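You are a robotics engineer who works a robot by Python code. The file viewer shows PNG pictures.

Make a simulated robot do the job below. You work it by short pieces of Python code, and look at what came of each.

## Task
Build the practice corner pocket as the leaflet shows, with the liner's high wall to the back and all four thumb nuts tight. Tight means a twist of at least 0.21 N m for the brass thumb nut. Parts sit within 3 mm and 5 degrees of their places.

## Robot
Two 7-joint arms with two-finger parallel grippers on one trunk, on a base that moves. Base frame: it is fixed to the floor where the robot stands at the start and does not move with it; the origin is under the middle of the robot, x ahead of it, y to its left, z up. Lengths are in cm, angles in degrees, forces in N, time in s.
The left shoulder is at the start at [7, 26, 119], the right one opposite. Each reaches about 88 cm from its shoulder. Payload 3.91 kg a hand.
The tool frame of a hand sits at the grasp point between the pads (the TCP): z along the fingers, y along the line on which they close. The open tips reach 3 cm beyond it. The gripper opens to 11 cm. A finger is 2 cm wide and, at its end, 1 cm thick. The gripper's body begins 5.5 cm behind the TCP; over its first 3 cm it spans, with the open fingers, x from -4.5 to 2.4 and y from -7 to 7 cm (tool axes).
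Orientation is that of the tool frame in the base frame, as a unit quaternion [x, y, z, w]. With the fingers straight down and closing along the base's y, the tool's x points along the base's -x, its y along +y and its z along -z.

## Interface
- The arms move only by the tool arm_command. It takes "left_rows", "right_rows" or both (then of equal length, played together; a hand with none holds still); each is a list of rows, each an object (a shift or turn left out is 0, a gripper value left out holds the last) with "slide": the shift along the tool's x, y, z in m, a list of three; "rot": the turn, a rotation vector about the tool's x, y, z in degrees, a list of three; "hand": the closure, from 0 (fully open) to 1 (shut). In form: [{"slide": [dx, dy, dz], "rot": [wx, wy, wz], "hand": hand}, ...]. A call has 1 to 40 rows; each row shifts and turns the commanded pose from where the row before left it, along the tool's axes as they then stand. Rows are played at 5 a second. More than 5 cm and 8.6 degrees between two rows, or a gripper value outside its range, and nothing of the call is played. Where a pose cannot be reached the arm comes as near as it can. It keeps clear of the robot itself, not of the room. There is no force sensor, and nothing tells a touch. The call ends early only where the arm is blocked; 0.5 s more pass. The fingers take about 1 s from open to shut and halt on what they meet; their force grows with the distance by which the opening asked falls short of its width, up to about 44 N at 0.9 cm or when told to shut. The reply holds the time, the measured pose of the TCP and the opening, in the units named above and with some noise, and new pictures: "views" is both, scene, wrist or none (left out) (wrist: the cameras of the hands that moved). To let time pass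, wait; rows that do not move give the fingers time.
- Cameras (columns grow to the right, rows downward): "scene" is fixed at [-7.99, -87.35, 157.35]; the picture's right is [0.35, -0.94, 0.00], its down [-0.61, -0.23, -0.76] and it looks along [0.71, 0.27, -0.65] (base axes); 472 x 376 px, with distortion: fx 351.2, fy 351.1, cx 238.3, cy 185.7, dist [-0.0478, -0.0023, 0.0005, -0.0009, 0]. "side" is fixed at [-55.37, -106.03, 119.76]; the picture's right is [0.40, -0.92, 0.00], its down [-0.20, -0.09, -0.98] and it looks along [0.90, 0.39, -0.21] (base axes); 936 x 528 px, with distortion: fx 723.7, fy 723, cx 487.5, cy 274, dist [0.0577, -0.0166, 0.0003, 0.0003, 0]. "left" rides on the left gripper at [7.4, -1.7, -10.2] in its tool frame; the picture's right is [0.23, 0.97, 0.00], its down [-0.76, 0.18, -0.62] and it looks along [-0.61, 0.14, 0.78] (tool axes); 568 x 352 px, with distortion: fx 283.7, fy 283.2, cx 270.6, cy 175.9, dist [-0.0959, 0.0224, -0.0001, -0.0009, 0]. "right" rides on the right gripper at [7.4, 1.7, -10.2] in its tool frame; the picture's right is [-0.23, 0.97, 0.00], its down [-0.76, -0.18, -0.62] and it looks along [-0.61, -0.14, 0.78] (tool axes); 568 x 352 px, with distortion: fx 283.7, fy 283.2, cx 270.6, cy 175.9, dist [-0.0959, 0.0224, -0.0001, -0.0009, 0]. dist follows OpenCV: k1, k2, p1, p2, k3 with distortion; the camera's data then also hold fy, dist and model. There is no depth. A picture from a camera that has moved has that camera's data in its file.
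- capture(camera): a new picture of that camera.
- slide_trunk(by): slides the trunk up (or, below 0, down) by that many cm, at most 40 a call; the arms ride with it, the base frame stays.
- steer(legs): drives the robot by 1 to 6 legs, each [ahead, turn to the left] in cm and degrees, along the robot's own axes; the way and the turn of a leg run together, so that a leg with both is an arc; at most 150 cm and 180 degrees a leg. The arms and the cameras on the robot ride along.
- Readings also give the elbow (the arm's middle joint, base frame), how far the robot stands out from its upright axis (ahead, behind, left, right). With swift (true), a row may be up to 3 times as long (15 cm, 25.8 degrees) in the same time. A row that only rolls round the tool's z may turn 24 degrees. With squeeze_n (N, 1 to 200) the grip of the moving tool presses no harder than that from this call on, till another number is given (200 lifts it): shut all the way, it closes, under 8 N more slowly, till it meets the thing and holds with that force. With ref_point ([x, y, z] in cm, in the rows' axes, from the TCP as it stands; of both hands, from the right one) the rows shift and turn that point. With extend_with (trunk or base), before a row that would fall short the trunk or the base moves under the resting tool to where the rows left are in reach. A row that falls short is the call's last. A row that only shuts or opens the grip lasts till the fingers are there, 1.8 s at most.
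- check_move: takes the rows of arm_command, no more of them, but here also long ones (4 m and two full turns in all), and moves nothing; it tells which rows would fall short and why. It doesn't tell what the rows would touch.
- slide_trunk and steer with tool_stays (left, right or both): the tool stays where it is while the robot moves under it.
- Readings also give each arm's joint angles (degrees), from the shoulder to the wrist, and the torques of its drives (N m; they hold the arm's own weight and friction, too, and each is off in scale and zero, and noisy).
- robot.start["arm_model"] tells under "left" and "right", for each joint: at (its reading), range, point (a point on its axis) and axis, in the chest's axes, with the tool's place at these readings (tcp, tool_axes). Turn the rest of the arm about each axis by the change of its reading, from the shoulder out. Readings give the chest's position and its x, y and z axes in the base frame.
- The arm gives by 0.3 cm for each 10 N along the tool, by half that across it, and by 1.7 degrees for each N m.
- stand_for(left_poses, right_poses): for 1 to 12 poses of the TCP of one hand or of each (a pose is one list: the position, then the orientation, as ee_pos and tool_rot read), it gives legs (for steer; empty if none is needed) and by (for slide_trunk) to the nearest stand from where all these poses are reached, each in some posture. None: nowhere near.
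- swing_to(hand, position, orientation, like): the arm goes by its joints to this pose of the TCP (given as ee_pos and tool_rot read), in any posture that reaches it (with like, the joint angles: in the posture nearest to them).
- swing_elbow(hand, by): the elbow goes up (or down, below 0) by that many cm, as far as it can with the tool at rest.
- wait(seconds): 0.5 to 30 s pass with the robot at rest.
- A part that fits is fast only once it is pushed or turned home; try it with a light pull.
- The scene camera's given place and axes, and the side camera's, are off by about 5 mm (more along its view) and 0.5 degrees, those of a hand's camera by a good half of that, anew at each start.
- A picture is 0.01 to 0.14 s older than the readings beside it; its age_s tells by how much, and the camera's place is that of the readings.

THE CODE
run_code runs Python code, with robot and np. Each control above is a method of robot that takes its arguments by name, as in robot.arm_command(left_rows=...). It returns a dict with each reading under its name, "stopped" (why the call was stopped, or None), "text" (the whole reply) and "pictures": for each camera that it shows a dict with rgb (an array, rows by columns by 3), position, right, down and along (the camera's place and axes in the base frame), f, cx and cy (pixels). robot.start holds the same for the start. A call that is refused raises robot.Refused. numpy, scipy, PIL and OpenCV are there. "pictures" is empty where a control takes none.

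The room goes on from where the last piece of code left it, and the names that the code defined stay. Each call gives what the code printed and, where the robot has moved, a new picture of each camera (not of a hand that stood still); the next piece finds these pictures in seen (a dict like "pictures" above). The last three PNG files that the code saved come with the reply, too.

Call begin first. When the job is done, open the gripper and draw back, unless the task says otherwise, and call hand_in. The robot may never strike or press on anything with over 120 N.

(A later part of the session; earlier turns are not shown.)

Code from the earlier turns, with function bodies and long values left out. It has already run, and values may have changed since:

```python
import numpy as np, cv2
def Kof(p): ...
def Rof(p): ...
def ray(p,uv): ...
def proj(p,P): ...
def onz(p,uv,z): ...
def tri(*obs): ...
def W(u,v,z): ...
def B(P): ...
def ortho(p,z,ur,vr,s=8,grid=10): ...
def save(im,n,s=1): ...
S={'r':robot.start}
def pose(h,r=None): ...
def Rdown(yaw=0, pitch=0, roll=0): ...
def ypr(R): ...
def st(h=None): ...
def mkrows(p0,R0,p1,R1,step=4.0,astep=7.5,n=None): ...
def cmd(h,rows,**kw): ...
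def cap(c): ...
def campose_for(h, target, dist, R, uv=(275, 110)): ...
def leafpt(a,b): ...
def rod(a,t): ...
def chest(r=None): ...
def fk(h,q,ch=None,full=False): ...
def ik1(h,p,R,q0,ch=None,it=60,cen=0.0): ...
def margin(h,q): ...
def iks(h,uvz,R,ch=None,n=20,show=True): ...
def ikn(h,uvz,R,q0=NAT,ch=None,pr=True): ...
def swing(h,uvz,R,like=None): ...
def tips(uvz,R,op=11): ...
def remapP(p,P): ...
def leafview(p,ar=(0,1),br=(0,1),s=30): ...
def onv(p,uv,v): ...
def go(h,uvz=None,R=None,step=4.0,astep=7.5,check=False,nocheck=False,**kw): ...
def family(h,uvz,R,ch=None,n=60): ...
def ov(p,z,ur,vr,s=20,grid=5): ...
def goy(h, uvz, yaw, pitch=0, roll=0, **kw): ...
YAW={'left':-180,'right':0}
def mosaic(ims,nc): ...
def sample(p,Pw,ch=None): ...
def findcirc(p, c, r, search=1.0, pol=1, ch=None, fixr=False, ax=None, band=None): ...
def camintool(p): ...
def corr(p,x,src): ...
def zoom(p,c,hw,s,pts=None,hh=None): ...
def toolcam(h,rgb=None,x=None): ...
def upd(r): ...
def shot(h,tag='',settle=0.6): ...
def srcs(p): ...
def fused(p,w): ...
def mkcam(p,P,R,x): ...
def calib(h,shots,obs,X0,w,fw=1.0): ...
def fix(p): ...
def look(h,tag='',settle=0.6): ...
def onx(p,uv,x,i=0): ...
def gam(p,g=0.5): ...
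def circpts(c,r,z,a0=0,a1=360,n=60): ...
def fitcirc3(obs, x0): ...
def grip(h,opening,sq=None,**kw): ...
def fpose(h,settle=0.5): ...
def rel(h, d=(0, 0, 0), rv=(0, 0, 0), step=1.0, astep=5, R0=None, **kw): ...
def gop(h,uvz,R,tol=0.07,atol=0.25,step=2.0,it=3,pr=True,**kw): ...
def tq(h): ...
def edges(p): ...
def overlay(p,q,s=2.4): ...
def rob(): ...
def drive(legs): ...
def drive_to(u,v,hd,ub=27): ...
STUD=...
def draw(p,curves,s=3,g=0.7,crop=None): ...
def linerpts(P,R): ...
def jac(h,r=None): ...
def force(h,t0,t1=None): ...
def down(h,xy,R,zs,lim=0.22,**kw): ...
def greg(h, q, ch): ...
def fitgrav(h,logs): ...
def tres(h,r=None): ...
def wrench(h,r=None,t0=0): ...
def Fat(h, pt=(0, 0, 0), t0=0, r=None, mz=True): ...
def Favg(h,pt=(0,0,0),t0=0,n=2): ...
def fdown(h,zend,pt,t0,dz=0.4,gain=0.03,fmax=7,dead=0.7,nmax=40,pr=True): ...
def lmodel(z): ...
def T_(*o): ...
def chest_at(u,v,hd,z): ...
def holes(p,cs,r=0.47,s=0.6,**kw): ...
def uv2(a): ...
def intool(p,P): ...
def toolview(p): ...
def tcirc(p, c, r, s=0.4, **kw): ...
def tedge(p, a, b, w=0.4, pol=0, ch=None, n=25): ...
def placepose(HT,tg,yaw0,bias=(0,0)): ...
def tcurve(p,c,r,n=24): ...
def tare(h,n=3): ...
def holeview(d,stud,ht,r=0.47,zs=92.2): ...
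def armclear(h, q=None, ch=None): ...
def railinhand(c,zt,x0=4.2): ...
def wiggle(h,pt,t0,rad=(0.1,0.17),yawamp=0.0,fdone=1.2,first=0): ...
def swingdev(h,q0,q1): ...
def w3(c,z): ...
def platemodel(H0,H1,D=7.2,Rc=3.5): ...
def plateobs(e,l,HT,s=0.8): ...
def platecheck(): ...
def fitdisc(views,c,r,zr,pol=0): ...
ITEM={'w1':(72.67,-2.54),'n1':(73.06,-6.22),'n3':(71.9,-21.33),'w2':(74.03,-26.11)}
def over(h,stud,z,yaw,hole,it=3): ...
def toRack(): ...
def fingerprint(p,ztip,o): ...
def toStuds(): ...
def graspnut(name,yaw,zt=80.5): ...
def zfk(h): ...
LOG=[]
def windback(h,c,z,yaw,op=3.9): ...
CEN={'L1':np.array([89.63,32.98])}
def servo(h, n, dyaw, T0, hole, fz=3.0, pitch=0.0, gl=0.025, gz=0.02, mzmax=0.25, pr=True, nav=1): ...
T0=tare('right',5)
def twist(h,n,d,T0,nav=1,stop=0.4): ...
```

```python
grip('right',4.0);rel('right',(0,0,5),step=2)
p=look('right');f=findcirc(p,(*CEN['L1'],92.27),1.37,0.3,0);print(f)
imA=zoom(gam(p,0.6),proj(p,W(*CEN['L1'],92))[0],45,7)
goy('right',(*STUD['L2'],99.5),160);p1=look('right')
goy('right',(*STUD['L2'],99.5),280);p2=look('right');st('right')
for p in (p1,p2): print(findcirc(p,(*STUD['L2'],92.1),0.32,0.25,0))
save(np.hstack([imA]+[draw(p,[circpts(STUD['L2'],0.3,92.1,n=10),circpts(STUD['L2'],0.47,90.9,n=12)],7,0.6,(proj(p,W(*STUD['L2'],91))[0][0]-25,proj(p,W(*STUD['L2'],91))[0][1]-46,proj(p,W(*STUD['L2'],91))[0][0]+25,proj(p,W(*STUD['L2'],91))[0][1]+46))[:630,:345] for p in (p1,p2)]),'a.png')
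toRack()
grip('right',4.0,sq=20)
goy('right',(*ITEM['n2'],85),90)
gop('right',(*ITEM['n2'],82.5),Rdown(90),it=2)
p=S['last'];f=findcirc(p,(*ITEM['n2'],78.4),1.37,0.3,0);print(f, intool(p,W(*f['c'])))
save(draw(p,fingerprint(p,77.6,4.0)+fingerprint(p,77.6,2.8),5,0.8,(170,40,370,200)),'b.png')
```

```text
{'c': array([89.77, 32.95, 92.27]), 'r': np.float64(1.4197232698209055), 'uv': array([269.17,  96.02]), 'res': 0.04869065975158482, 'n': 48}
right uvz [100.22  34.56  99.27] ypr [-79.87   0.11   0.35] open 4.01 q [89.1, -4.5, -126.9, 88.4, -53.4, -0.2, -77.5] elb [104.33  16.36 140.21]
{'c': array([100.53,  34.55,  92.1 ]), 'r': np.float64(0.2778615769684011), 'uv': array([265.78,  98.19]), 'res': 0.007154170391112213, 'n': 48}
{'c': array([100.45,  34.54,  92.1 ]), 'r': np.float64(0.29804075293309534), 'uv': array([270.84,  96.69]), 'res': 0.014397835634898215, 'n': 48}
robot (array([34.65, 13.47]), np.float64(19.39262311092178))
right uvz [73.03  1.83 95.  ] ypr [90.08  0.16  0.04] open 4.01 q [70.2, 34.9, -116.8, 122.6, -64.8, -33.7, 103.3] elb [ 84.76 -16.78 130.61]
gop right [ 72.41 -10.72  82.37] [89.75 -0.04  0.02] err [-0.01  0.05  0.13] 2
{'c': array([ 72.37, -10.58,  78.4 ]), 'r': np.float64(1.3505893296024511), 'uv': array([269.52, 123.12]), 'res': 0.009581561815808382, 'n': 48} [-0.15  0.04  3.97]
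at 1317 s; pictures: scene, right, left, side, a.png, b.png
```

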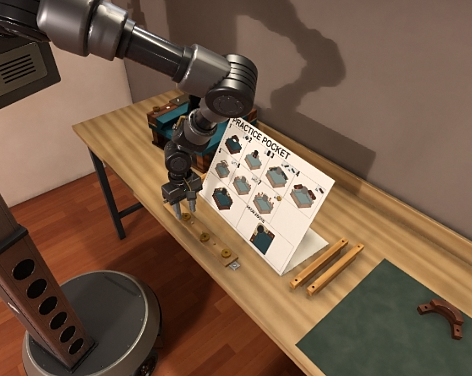

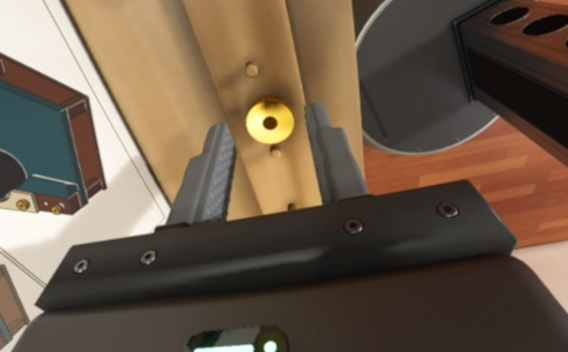

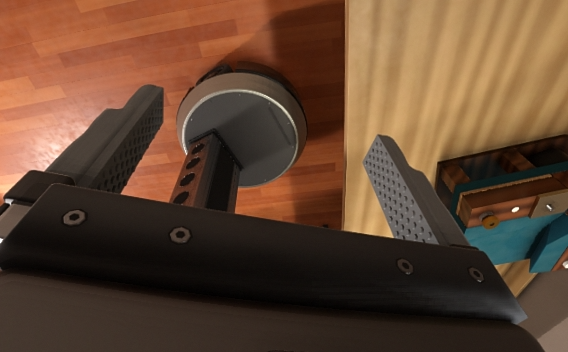

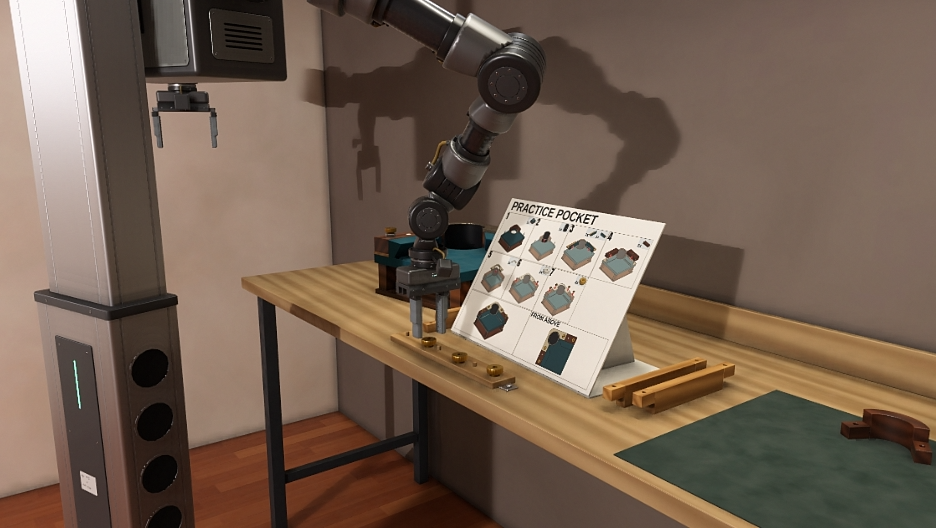

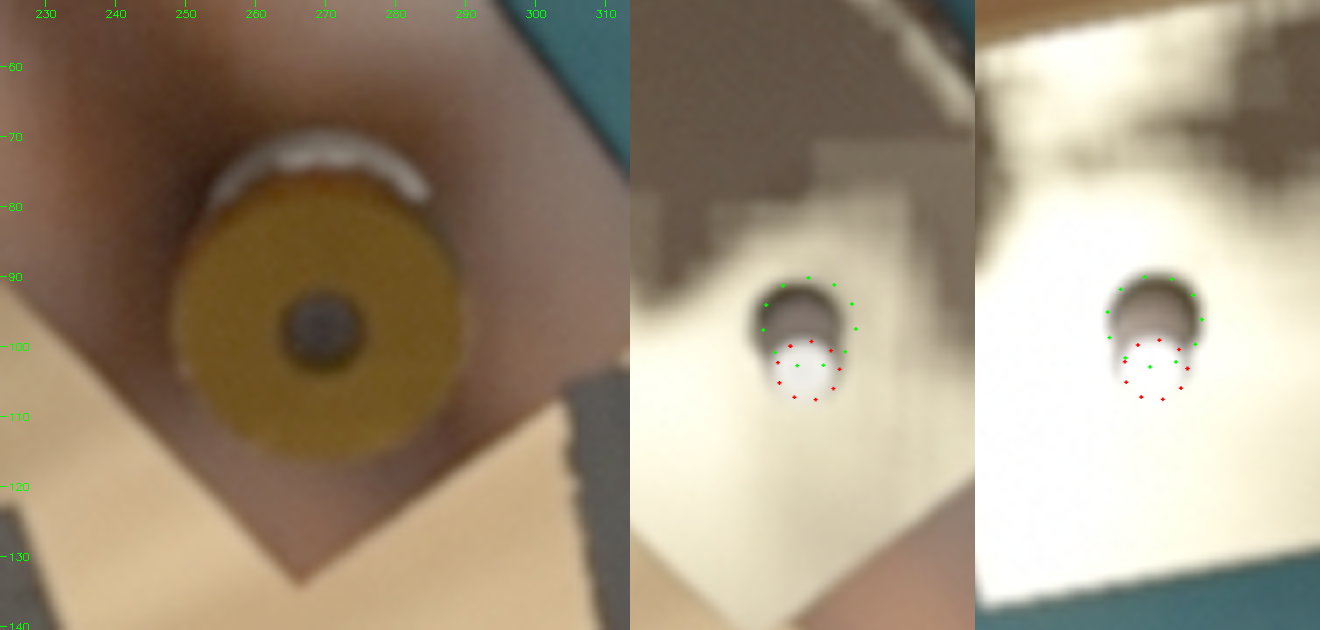

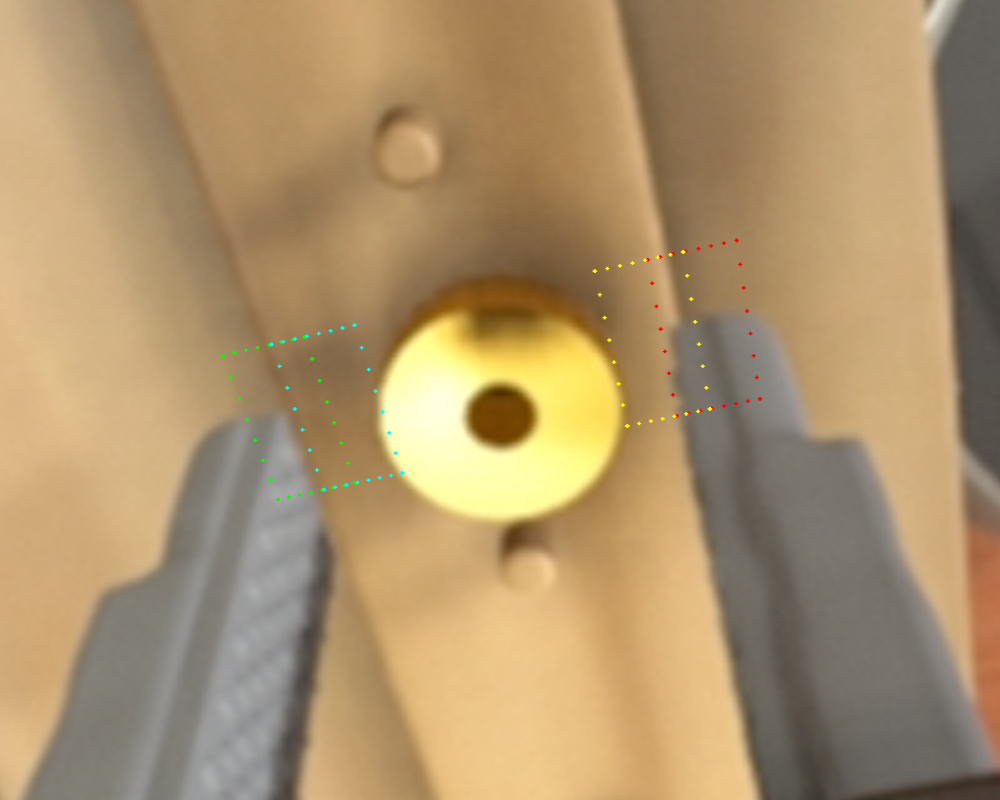

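```python
p,f,g=graspnut('n2',90)
HOLE=(f['t']+g['t'])/2;print(HOLE)
save(zoom(gam(p,0.7),(270,135),70,7,hh=55),'a.png')
assert 2.4<S['r']['right_opening']<2.9
STUD['L2']=np.array([100.49,34.54])
goy('right',(73,2,95),90);goy('right',(74,15,100),120);drive([[22,0]]);st('right')
goy('right',(*STUD['L2'],100.5),200);p1=look('right')
goy('right',(*STUD['L2'],100.5),340);st('right');p2=look('right')
for p in (p1,p2): print(findcirc(p,(*STUD['L2'],92.1),0.3,0.2,0))
save(np.hstack([zoom(gam(p,0.7),(270,110),50,6) for p in (p1,p2)]),'b.png')
```

```text
[ 72.5  -10.57  80.93] [89.77 -0.1   0.06] F [-0.23  0.   -0.56  0.02]
[ 72.46 -10.51  80.71] [89.77 -0.1   0.06] F [-0.06  0.04  0.07  0.01]
[ 72.41 -10.66  80.47] [89.77 -0.1   0.06] F [-0.15  0.09 -0.48  0.04]
end
[-0.22 -0.36  0.77  0.01] 2.67
[ 72.43 -10.63  80.53]
[-0.14 -0.3   0.53 -0.02]
[-0.   -0.04 -0.16  0.  ]
[-0.   -0.03  2.13] 1.3429149118648562 [ 0.   -0.02  2.13] 0.4043455736153886 2.67
[-0.   -0.03  2.13]
robot (array([55.38, 20.94]), np.float64(19.769406795471273))
right uvz [ 94.76  22.19 100.25] ypr [120.3   -0.24   0.08] open 2.67 q [79.6, 15.4, -112.8, 115.9, -71.1, -20.0, 88.7] elb [107.39   3.97 134.73]
right uvz [100.35  34.56 100.43] ypr [-19.93  -0.     0.  ] open 2.67 q [93.4, -5.2, -130.7, 90.8, -49.0, 2.8, -134.4] elb [103.98  16.75 142.23]
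{'c': array([100.56,  34.56,  92.1 ]), 'r': np.float64(0.26890127771717354), 'uv': array([268.32,  91.23]), 'res': 0.006962276530930012, 'n': 48}
{'c': array([100.38,  34.7 ,  92.1 ]), 'r': np.float64(0.4096722015685268), 'uv': array([270.46,  90.42]), 'res': 0.049016559509359126, 'n': 48}
at 1344 s; pictures: scene, right, left, side, a.png, b.png
```

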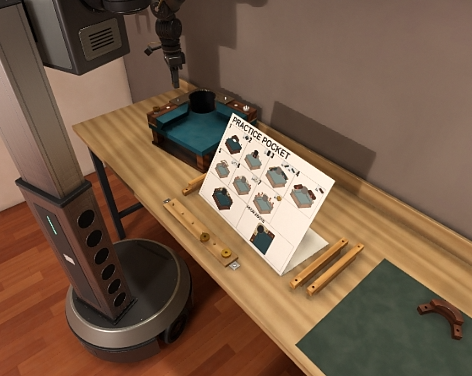

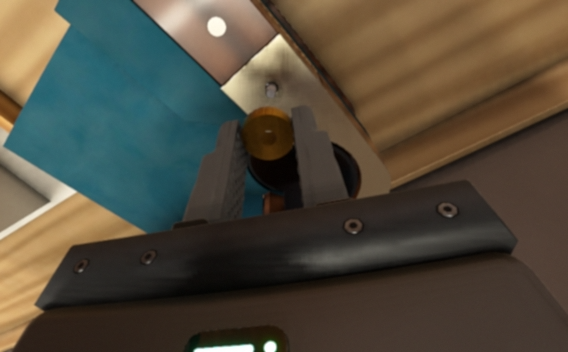

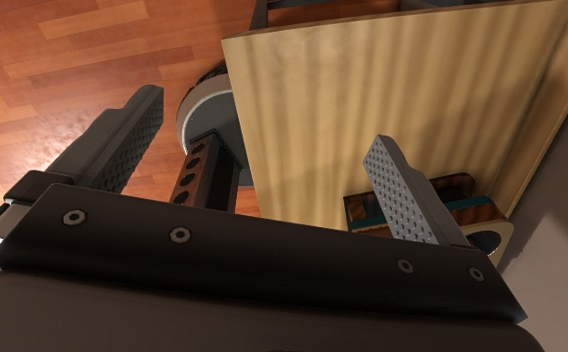

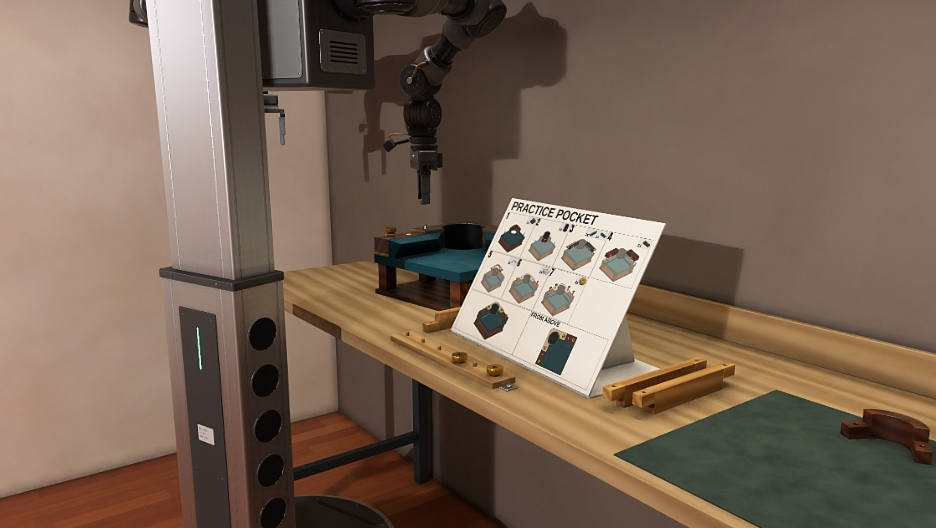

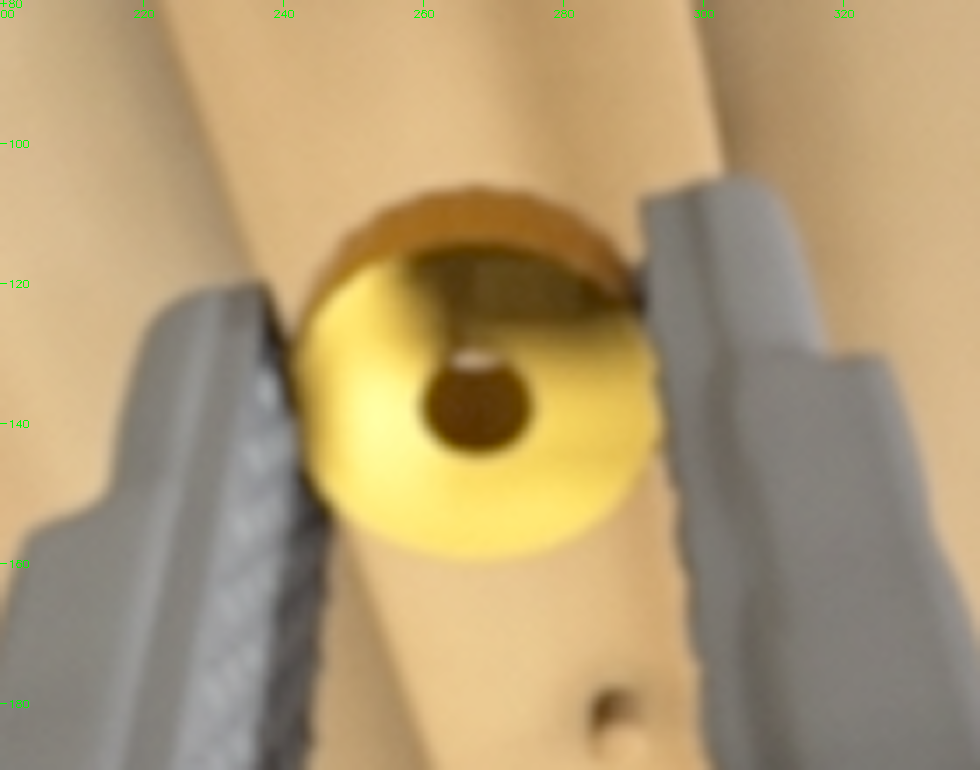

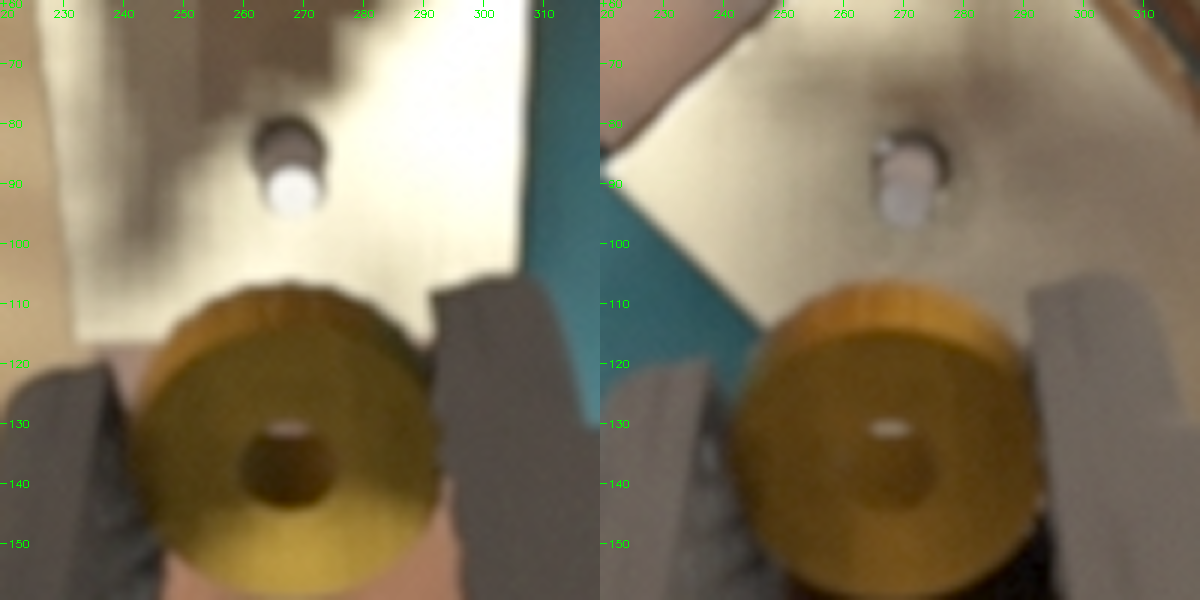

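```python
print(B(onz(p2,(270.3,93.3),92.1)))
def setnut(name,yaw):
    global T0
    over('right',STUD[name],96.1,yaw,HOLE,it=4)
    T0=tare('right',4);PT=(HOLE[0],HOLE[1],3.5);zc=HOLE[2]+92.67
    for k in range(3):
        r=fdown('right',zc-0.25,PT,T0,dz=0.15,fmax=2.5);z=B(zfk('right'))[2];print(r,z,'expected',zc)
        if z<zc+0.15: return True
        if not wiggle('right',PT,T0,rad=(0.1,0.18,0.25),fdone=1.0): return False
    return False
print(setnut('L2',340))
ps=cap('side'); save(zoom(gam(ps,0.7),(425,225),30,14,hh=22),'b.png')
```

```text
[100.55  34.57  92.1 ]
gop right [100.54  34.5   96.32] [-19.71   0.11  -0.02] err [-0.05  0.07 -0.22] 4
[100.5   34.58  96.17] [-19.67   0.15  -0.06] F [-0.   -0.12 -0.15 -0.  ]
[100.52  34.74  95.91] [-19.67   0.05  -0.1 ] F [ 0.05 -0.   -0.24 -0.01]
[100.57  34.73  95.84] [-19.67   0.05  -0.1 ] F [-0.08 -0.03  0.14  0.01]
[100.52  34.73  95.69] [-19.67   0.15  -0.06] F [-0.06  0.16 -0.2  -0.01]
[100.47  34.7   95.61] [-19.67   0.15  -0.06] F [-0.05 -0.06 -0.31 -0.02]
[100.42  34.7   95.45] [-19.67   0.15  -0.06] F [ 0.17 -0.11  0.56 -0.02]
[100.42  34.65  95.29] [-19.67   0.15  -0.06] F [ 0.18  0.34  0.68 -0.07]
[100.46  34.64  95.39] [-19.67   0.05  -0.1 ] F [-2.17 -1.18  6.7  -0.02]
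contact 95.3866032031524 expected 94.8007795031048
wig [0.1 0. ] 0.0 [100.6   34.58  95.31] [-2.73 -0.43  6.23 -0.02]
wig [0.05 0.09] 0.0 [100.59  34.58  95.31] [-0.18 -0.61  5.15 -0.  ]
wig [-0.05  0.09] 0.0 [100.59  34.58  95.31] [-0.33 -0.74  5.3   0.01]
wig [-0.1  0. ] 0.0 [100.58  34.58  95.31] [1.02 0.35 6.14 0.02]
wig [-0.05 -0.09] -0.0 [100.58  34.58  95.31] [ 0.65  0.38  6.03 -0.03]
wig [ 0.05 -0.09] 0.0 [100.58  34.55  95.31] [-0.11  1.52  3.19 -0.01]
wig [0.18 0.  ] 0.0 [100.75  34.57  95.22] [-1.54 -1.94 -1.8   0.  ]
[100.74  34.56  95.18] [-19.67  -0.01  -0.26] F [-1.61 -2.03 -1.11  0.03]
[100.68  34.49  95.06] [-19.67  -0.     0.  ] F [-0.76 -0.57  0.68 -0.  ]
[100.67  34.61  94.85] [-19.67   0.05  -0.1 ] F [-0.62 -1.49 -0.48 -0.03]
[100.67  34.49  94.71] [-19.67  -0.     0.  ] F [-0.23 -0.99  0.82 -0.  ]
[100.65  34.47  94.69] [-19.67   0.15  -0.06] F [ 0.77 -0.14  5.63 -0.01]
contact 94.6920157631037 expected 94.8007795031048
True
at 1371 s; pictures: scene, right, side, b.png
```

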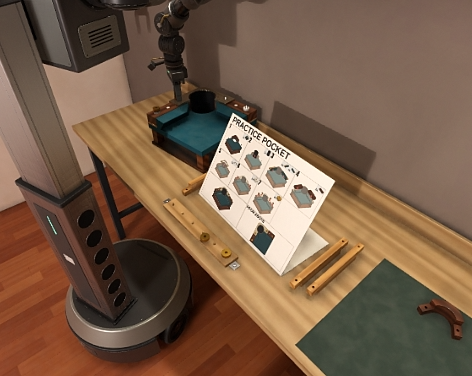

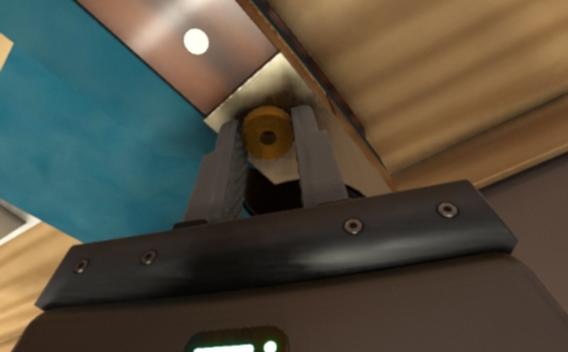

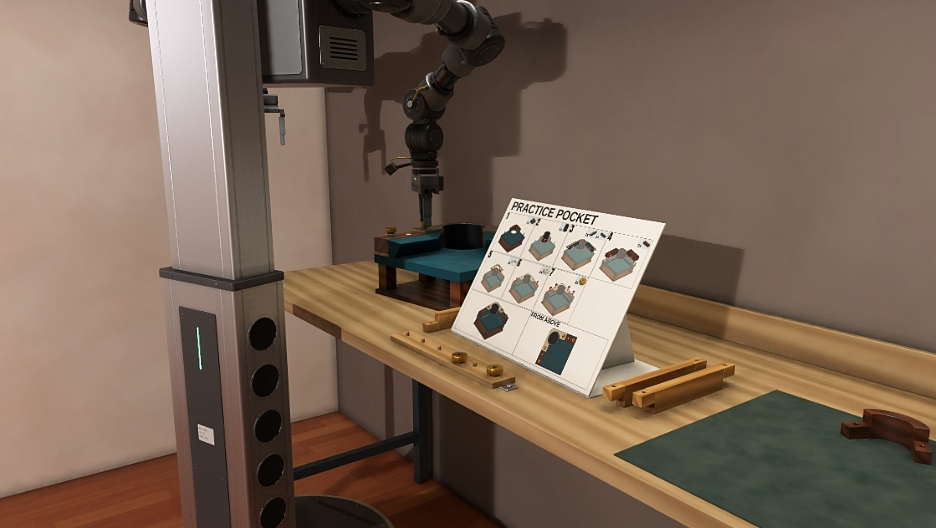

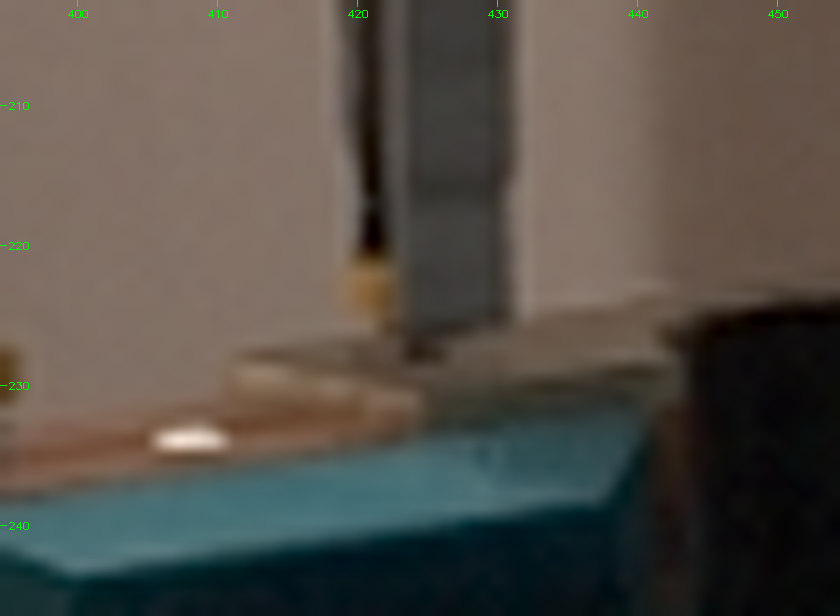

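```python
LOG.clear()
print(servo('right',14,-20,T0,HOLE,fz=3,pitch=0.125,mzmax=0.12))
def circfit(L):
    L=np.array(L);a=np.radians(L[:,0]);A=np.zeros((2*len(L),4));b=np.r_[L[:,1],L[:,2]]
    # TCP = c - (hx*xdir + hy*ydir); xdir=-(cos,sin), ydir=(-sin,cos)
    n=len(L);A[:n,0]=1;A[n:,1]=1;A[:n,2]=np.cos(a);A[n:,2]=np.sin(a);A[:n,3]=np.sin(a);A[n:,3]=-np.cos(a)
    return np.linalg.lstsq(A,b,rcond=None)[0]
print(circfit(LOG))
def pulltest(h='right'):
    tot=0
    for dz in (0.1,0.1,0.08,0.08,0.08):
        rel(h,(0,0,dz));tot+=dz;F=Favg(h,(0,0,3),T0,2);print('pull',B(zfk(h)),F)
        if F[2]<-3: break
    rel(h,(0,0,-min(tot,0.15)));return F[2]<-3
print(pulltest())
```

```text
320 [100.61  34.44  94.7 ] [-40.   -0.1   0.2] F [0.97 0.26 3.47 0.01] j7 -126
300 [100.59  34.42  94.79] [-59.7  -0.2  -0.1] F [-1.39  0.59  3.77  0.02] j7 -108
280 [100.52  34.45  94.79] [-80.1  -0.    0. ] F [-1.09 -2.51  3.46  0.  ] j7 -90
260 [100.51  34.42  94.78] [-99.9  -0.2  -0.1] F [-1.87  0.19  3.52  0.01] j7 -72
240 [100.47  34.45  94.78] [-119.7   -0.     0. ] F [-0.12 -0.3   3.89  0.01] j7 -54
220 [100.46  34.5   94.81] [-139.9    0.1    0.1] F [-2.03  1.12  3.39  0.03] j7 -36
200 [100.41  34.53  94.75] [-160.1   -0.     0. ] F [-1.31  0.95  4.28  0.03] j7 -16
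180 [100.47  34.57  94.79] [-179.8   -0.     0. ] F [-0.31  0.08  0.56 -0.01] j7 3
160 [100.45  34.61  94.77] [160.    0.2  -0.1] F [ 0.75  1.49  2.36 -0.01] j7 23
140 [100.48  34.61  94.67] [140.    0.2  -0. ] F [-1.09  0.45  6.04  0.03] j7 43
120 [100.53  34.7   94.66] [120.    0.1   0.1] F [ 0.07 -0.13  4.13  0.04] j7 63
100 [100.47  34.68  94.64] [100.    0.3  -0. ] F [ 1.53  1.58  1.34 -0.02] j7 83
80 [100.54  34.66  94.64] [80.2  0.4 -0. ] F [1.74 1.08 4.43 0.03] j7 103
60 [100.6   34.64  94.64] [60.2  0.3  0. ] F [ 0.41 -0.51  1.34 -0.06] j7 123
done
Traceback (most recent call last):
  File "code148", line 8, in <module>
    print(circfit(LOG))
          ~~~~~~~^^^^^
  File "code148", line 4, in circfit
    L=np.array(L);a=np.radians(L[:,0]);A=np.zeros((2*len(L),4));b=np.r_[L[:,1],L[:,2]]
ValueError: setting an array element with a sequence. The requested array has an inhomogeneous shape after 1 dimensions. The detected shape was (43,) + inhomogeneous part.
at 1392 s; pictures: scene, right, side
```

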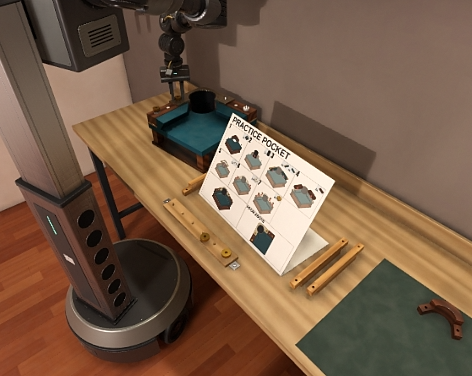

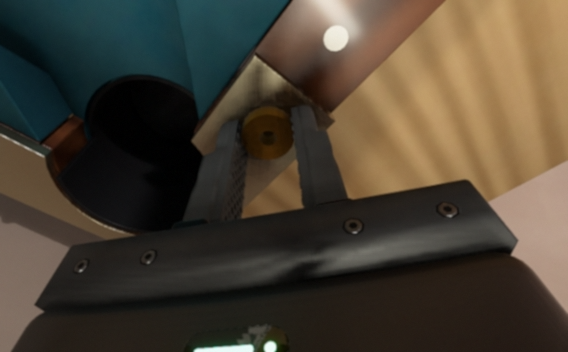

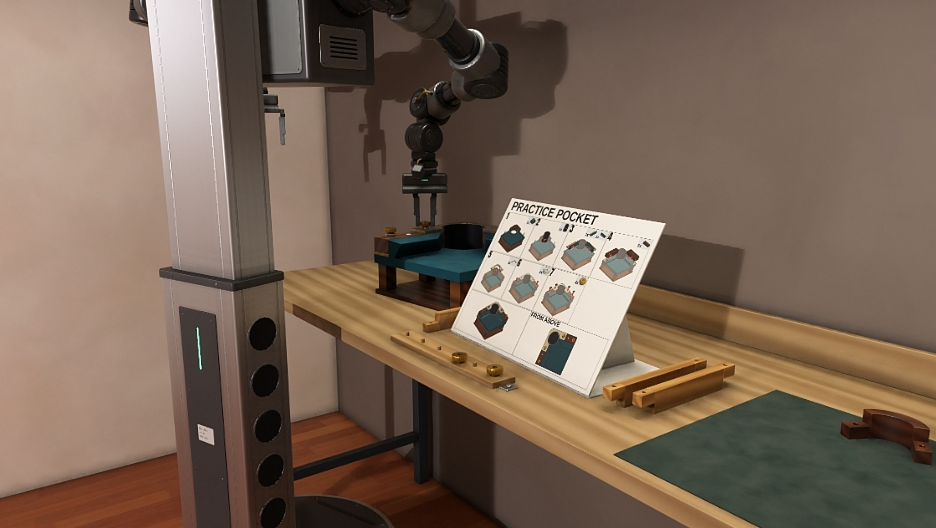

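```python
def slog(): return [x for x in LOG if isinstance(x,tuple) and len(x)==8 and np.isscalar(x[0]) and np.isscalar(x[1])]
try: print(circfit(slog()))
except Exception as e: print(e)
def pulltest(h='right'):
    tot=0
    for dz in (0.1,0.1,0.08,0.08,0.08):
        rel(h,(0,0,dz));tot+=dz;F=Favg(h,(0,0,3),T0,2);print('pull',B(zfk(h)),F)
        if F[2]<-3: break
    rel(h,(0,0,-min(tot,0.15)));return F[2]<-3
ok=pulltest();print(ok)
CEN['L2']=np.array([100.53,34.55])
def stroke(name,z,hi,lo,sq=12,seg=50,stop=0.09,h='right',pr=True):
    # regrip at yaw hi and roll clockwise to lo; returns True on resistance
    global T0
    windback(h,CEN[name],z,hi);T0=tare(h,2);grip(h,0,sq=sq);n=int(np.ceil((hi-lo)/seg));d=(lo-hi)/n;ms=[];hit=False
    for i in range(n):
        m=int(np.ceil(abs(d)/12));r=cmd(h,[{'rot':[0,0,-d/m]}]*m);YAW[h]+=d;F=Fat(h,(0,0,3),T0,r);ms.append('%.2f/%.2f/%.0f,%.0f'%(F[3],r[h+'_opening'],np.linalg.norm(F[:2]),F[2]))
        if r['stopped'] or np.linalg.norm(F[:3])>15: print('stop',r['stopped'],F);hit=True;break
        if F[3]>stop: hit=True;break
    if pr: print(name,'to %.0f'%YAW[h],'z %.2f'%B(zfk(h))[2],' '.join(ms))
    return hit
if ok:
    for k in range(3):
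        if stroke('L2',94.6-0.07*k,350,50): break
ps=cap('side'); save(zoom(gam(ps,0.7),(425,225),30,14,hh=22),'b.png')
```

```text
[100.54  34.55   0.11   0.01]
pull [100.57  34.69  94.66] [ 1.91  1.14  0.98 -0.06]
pull [100.57  34.7   94.64] [ 1.39 -1.75 -4.4   0.03]
True
gop right [100.5   34.56  94.43] [-10.15   0.17   0.01] err [ 0.03 -0.01  0.17] 3
L2 to 50 z 94.37 0.03/2.54/3,-2 -0.00/2.54/2,1 -0.02/2.55/4,0 -0.01/2.54/4,-1 -0.05/2.54/2,-2 -0.03/2.54/1,-2
gop right [100.5   34.56  94.49] [-10.02   0.27   0.06] err [ 0.03 -0.01  0.04] 3
L2 to 50 z 94.43 0.06/2.71/3,-3 -0.02/2.71/2,-2 -0.02/2.71/4,-3 0.03/2.71/2,0 -0.02/2.71/2,-3 0.04/2.71/1,-3
gop right [100.55  34.54  94.48] [-9.98  0.1   0.06] err [-0.02  0.01 -0.02] 1
L2 to 50 z 94.48 -0.07/2.74/2,1 -0.01/2.69/1,1 -0.04/2.56/2,1 0.04/2.56/2,1 0.03/2.56/2,1 0.08/2.56/3,1
at 1449 s; pictures: scene, right, side, b.png
```

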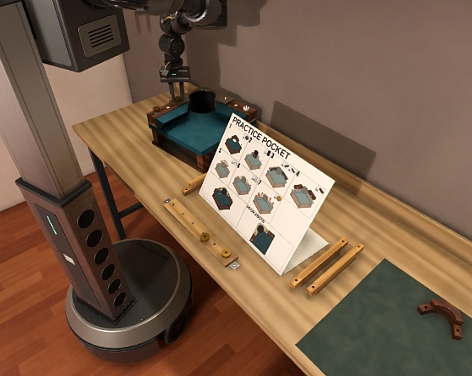

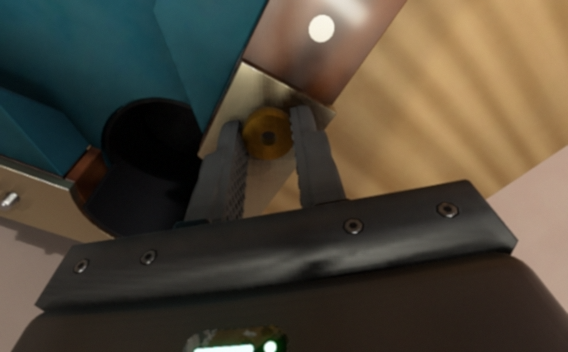

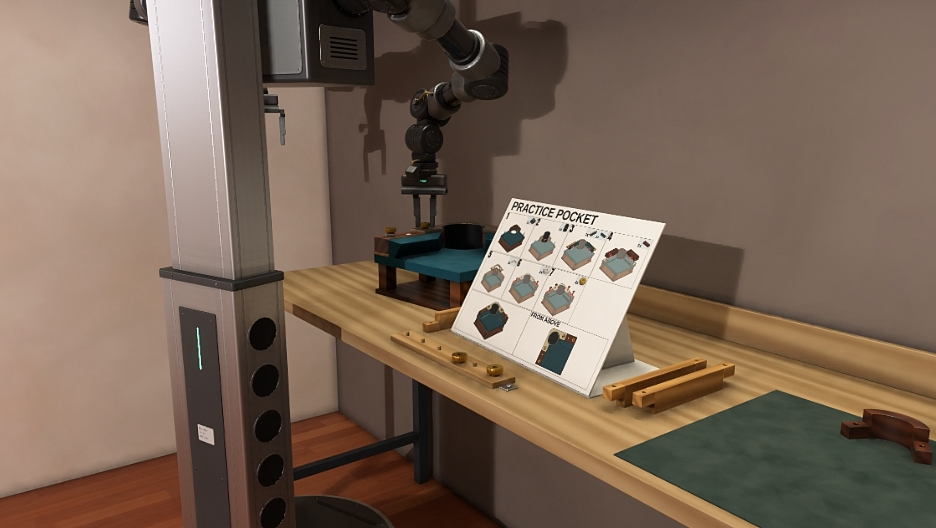

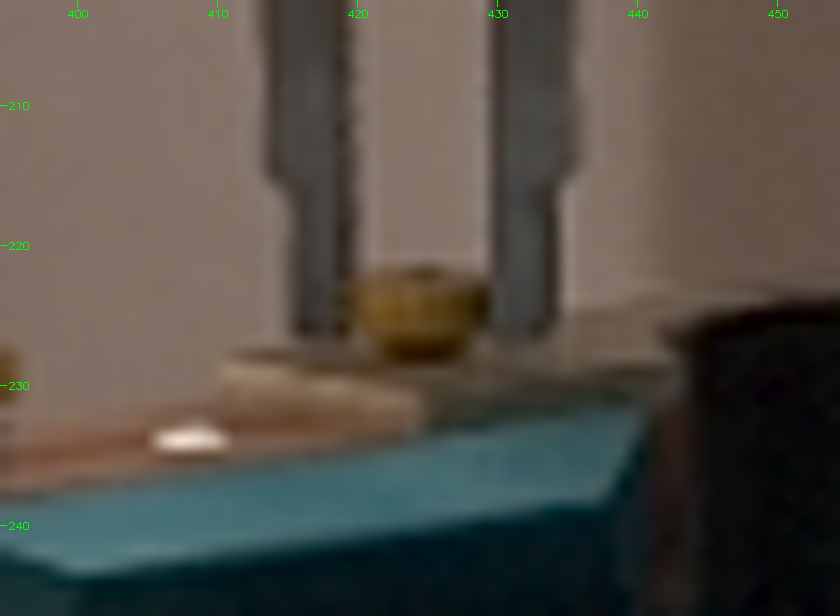

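```python
def tighten(name,z,hi,lo,target=0.37,sq=35,h='right'):
    global T0
    windback(h,CEN[name],z,hi);T0=tare(h,5);grip(h,0,sq=sq);print(Favg(h,(0,0,3),T0,2),S['r'][h+'_opening']);ms=[0,0]
    while YAW[h]>lo+1:
        m_=np.mean(ms[-2:]);d=-min(YAW[h]-lo,12 if m_<0.1 else 8 if m_<0.25 else 4)
        r=cmd(h,[{'rot':[0,0,-d/2]}]*2 if d<-5 else [{'rot':[0,0,-d]}]);YAW[h]+=d;F=Fat(h,(0,0,3),T0,r);ms.append(F[3])
        print('%.0f'%YAW[h],B(zfk(h)),F,r[h+'_opening'])
        if r['stopped'] or np.linalg.norm(F[:3])>15: return 'force'
        if np.mean(ms[-3:])>target or F[3]>target+0.1: return 'tight'
        nl=np.linalg.norm(F[:2])
        if nl>3.5 or abs(F[2])>4.5: rel(h,(*(np.clip(F[:2]*0.02,-0.08,0.08)),float(np.clip(F[2]*0.02,-0.1,0.1))))
    return 'more'
print(tighten('L2',94.42,320,60))
```

```text
gop right [100.59  34.43  94.4 ] [-40.31  -0.26  -0.04] err [-0.06  0.12  0.02] 3
[2.14 2.39 0.32 0.01] 2.51
308 [100.76  34.38  94.45] [ 1.85  0.64  0.93 -0.03] 2.51
296 [100.6   34.48  94.42] [ 0.7  -1.42  1.92 -0.02] 2.51
284 [100.6   34.46  94.44] [ 1.17 -1.5   0.58  0.02] 2.51
272 [100.6   34.44  94.38] [-0.58 -1.65  1.24  0.  ] 2.51
260 [100.52  34.39  94.32] [-2.51 -3.81  0.91  0.05] 2.51
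248 [100.51  34.46  94.37] [-2.38 -1.14 -2.11 -0.01] 2.51
236 [100.39  34.46  94.35] [-3.65 -1.54 -2.73  0.03] 2.51
224 [100.34  34.48  94.34] [-1.77  0.58  2.62  0.01] 2.51
212 [100.44  34.49  94.37] [-3.3   2.44 -2.93  0.05] 2.51
200 [100.45  34.48  94.32] [-2.71  0.91 -0.49  0.  ] 2.51
188 [100.38  34.57  94.31] [-2.45  3.71  2.49  0.04] 2.51
176 [100.41  34.65  94.34] [ 0.9   2.66  0.13 -0.02] 2.51
164 [100.38  34.59  94.31] [ 1.98  3.69 -1.63  0.07] 2.51
152 [100.43  34.66  94.27] [ 1.11  2.19  0.14 -0.  ] 2.51
140 [100.49  34.65  94.3 ] [0.1  3.41 0.2  0.  ] 2.51
128 [100.46  34.68  94.33] [2.07 3.06 0.52 0.04] 2.51
116 [100.43  34.73  94.29] [2.81 3.14 0.68 0.03] 2.51
104 [100.4   34.78  94.26] [ 1.43  1.58  2.12 -0.02] 2.51
92 [100.46  34.83  94.3 ] [ 1.58  1.79  0.72 -0.  ] 2.51
80 [100.5   34.8   94.26] [1.44 2.5  0.94 0.01] 2.51
68 [100.58  34.73  94.29] [1.81 1.79 0.38 0.03] 2.51
60 [100.59  34.73  94.3 ] [3.08 3.38 3.58 0.02] 2.51
more
at 1481 s; pictures: scene, right, side
```

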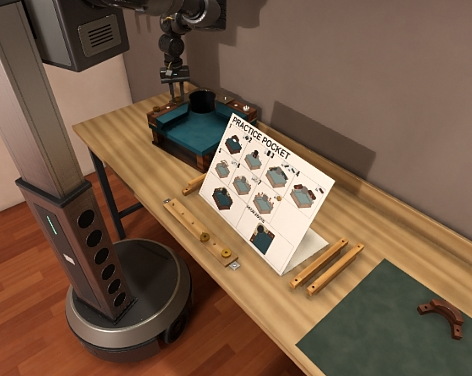

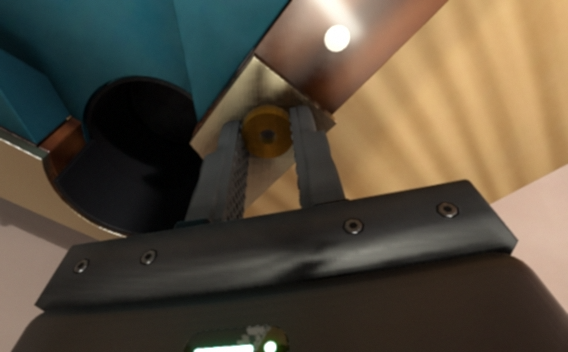

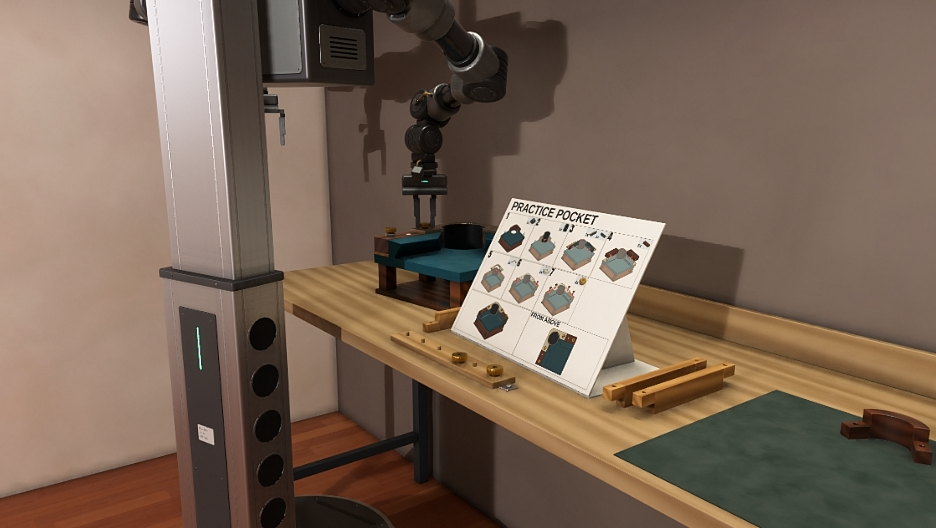

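```python
CEN['L2']=np.array([100.52,34.58])
print(tighten('L2',94.42,330,60))
```

```text
gop right [100.58  34.45  94.44] [-30.07   0.11   0.12] err [-0.06  0.13 -0.02] 3
[ 1.14  1.4   1.   -0.02] 2.54
318 [100.56  34.52  94.35] [1.91 1.68 1.12 0.06] 2.54
306 [100.53  34.58  94.38] [2.72 1.67 0.52 0.1 ] 2.54
294 [100.55  34.53  94.37] [2.05 1.77 1.22 0.12] 2.54
286 [100.52  34.6   94.4 ] [ 2.74 -0.62  2.81  0.19] 2.54
278 [100.51  34.56  94.37] [3.02 0.67 1.14 0.16] 2.54
270 [100.49  34.57  94.37] [0.85 0.16 0.54 0.23] 2.54
262 [100.51  34.6   94.39] [-0.53 -0.74  3.44  0.23] 2.54
254 [100.5   34.59  94.39] [1.93 0.15 3.26 0.27] 2.54
246 [100.48  34.55  94.36] [ 0.09 -0.61  0.51  0.28] 2.54
242 [100.5   34.59  94.38] [ 0.24 -0.94  0.25  0.36] 2.54
238 [100.49  34.55  94.41] [-0.79 -1.72  2.72  0.31] 2.54
234 [100.47  34.57  94.43] [ 0.01 -0.45  2.55  0.36] 2.54
230 [100.46  34.57  94.41] [ 1.09 -1.56  3.03  0.39] 2.54
226 [100.56  34.58  94.35] [ 0.68 -1.12  2.85  0.37] 2.54
tight
at 1503 s; pictures: scene, right, side
```

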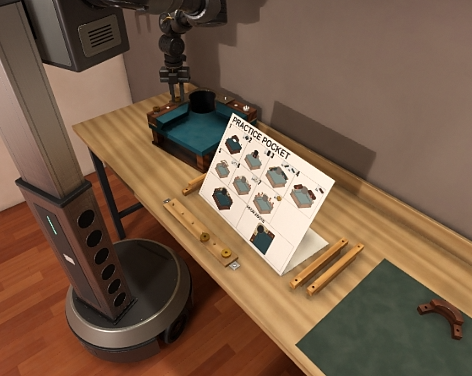

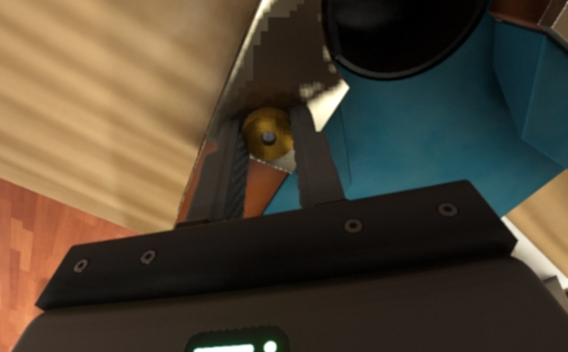

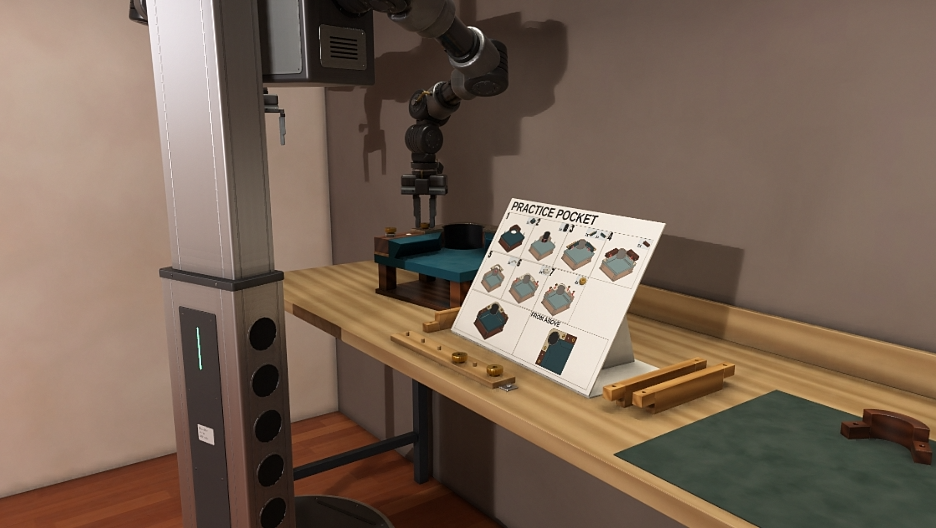

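```python
grip('right',4.0);rel('right',(0,0,5),step=2)
p=look('right');imA=zoom(gam(p,0.7),proj(p,W(*CEN['L2'],92))[0],45,7);save(imA,'a.png')
toRack()
grip('right',4.0,sq=20)
goy('right',(72.5,-10,88),90);goy('right',(*ITEM['n3'],85),90)
gop('right',(*ITEM['n3'],82.5),Rdown(90),it=2)
p=S['last'];f=findcirc(p,(*ITEM['n3'],78.4),1.37,0.3,0);print(f, intool(p,W(*f['c'])))
save(draw(p,fingerprint(p,77.6,4.0)+fingerprint(p,77.6,2.8),5,0.8,(170,40,370,200)),'b.png')
```

```text
robot (array([34.45, 13.48]), np.float64(19.548981335610936))
right uvz [72.8   2.04 95.11] ypr [90.08 -0.2   0.12] open 4.05 q [71.8, 34.1, -118.6, 123.2, -64.0, -33.2, 104.7] elb [ 85.16 -16.15 131.09]
gop right [ 71.91 -21.32  82.59] [89.71 -0.    0.05] err [-0.01 -0.01 -0.09] 2
{'c': array([ 71.93, -21.29,  78.4 ]), 'r': np.float64(1.3570948372463147), 'uv': array([268.1 , 119.79]), 'res': 0.0016461615737000113, 'n': 48} [-0.04 -0.02  4.19]
at 1520 s; pictures: scene, right, left, side, a.png, b.png
```

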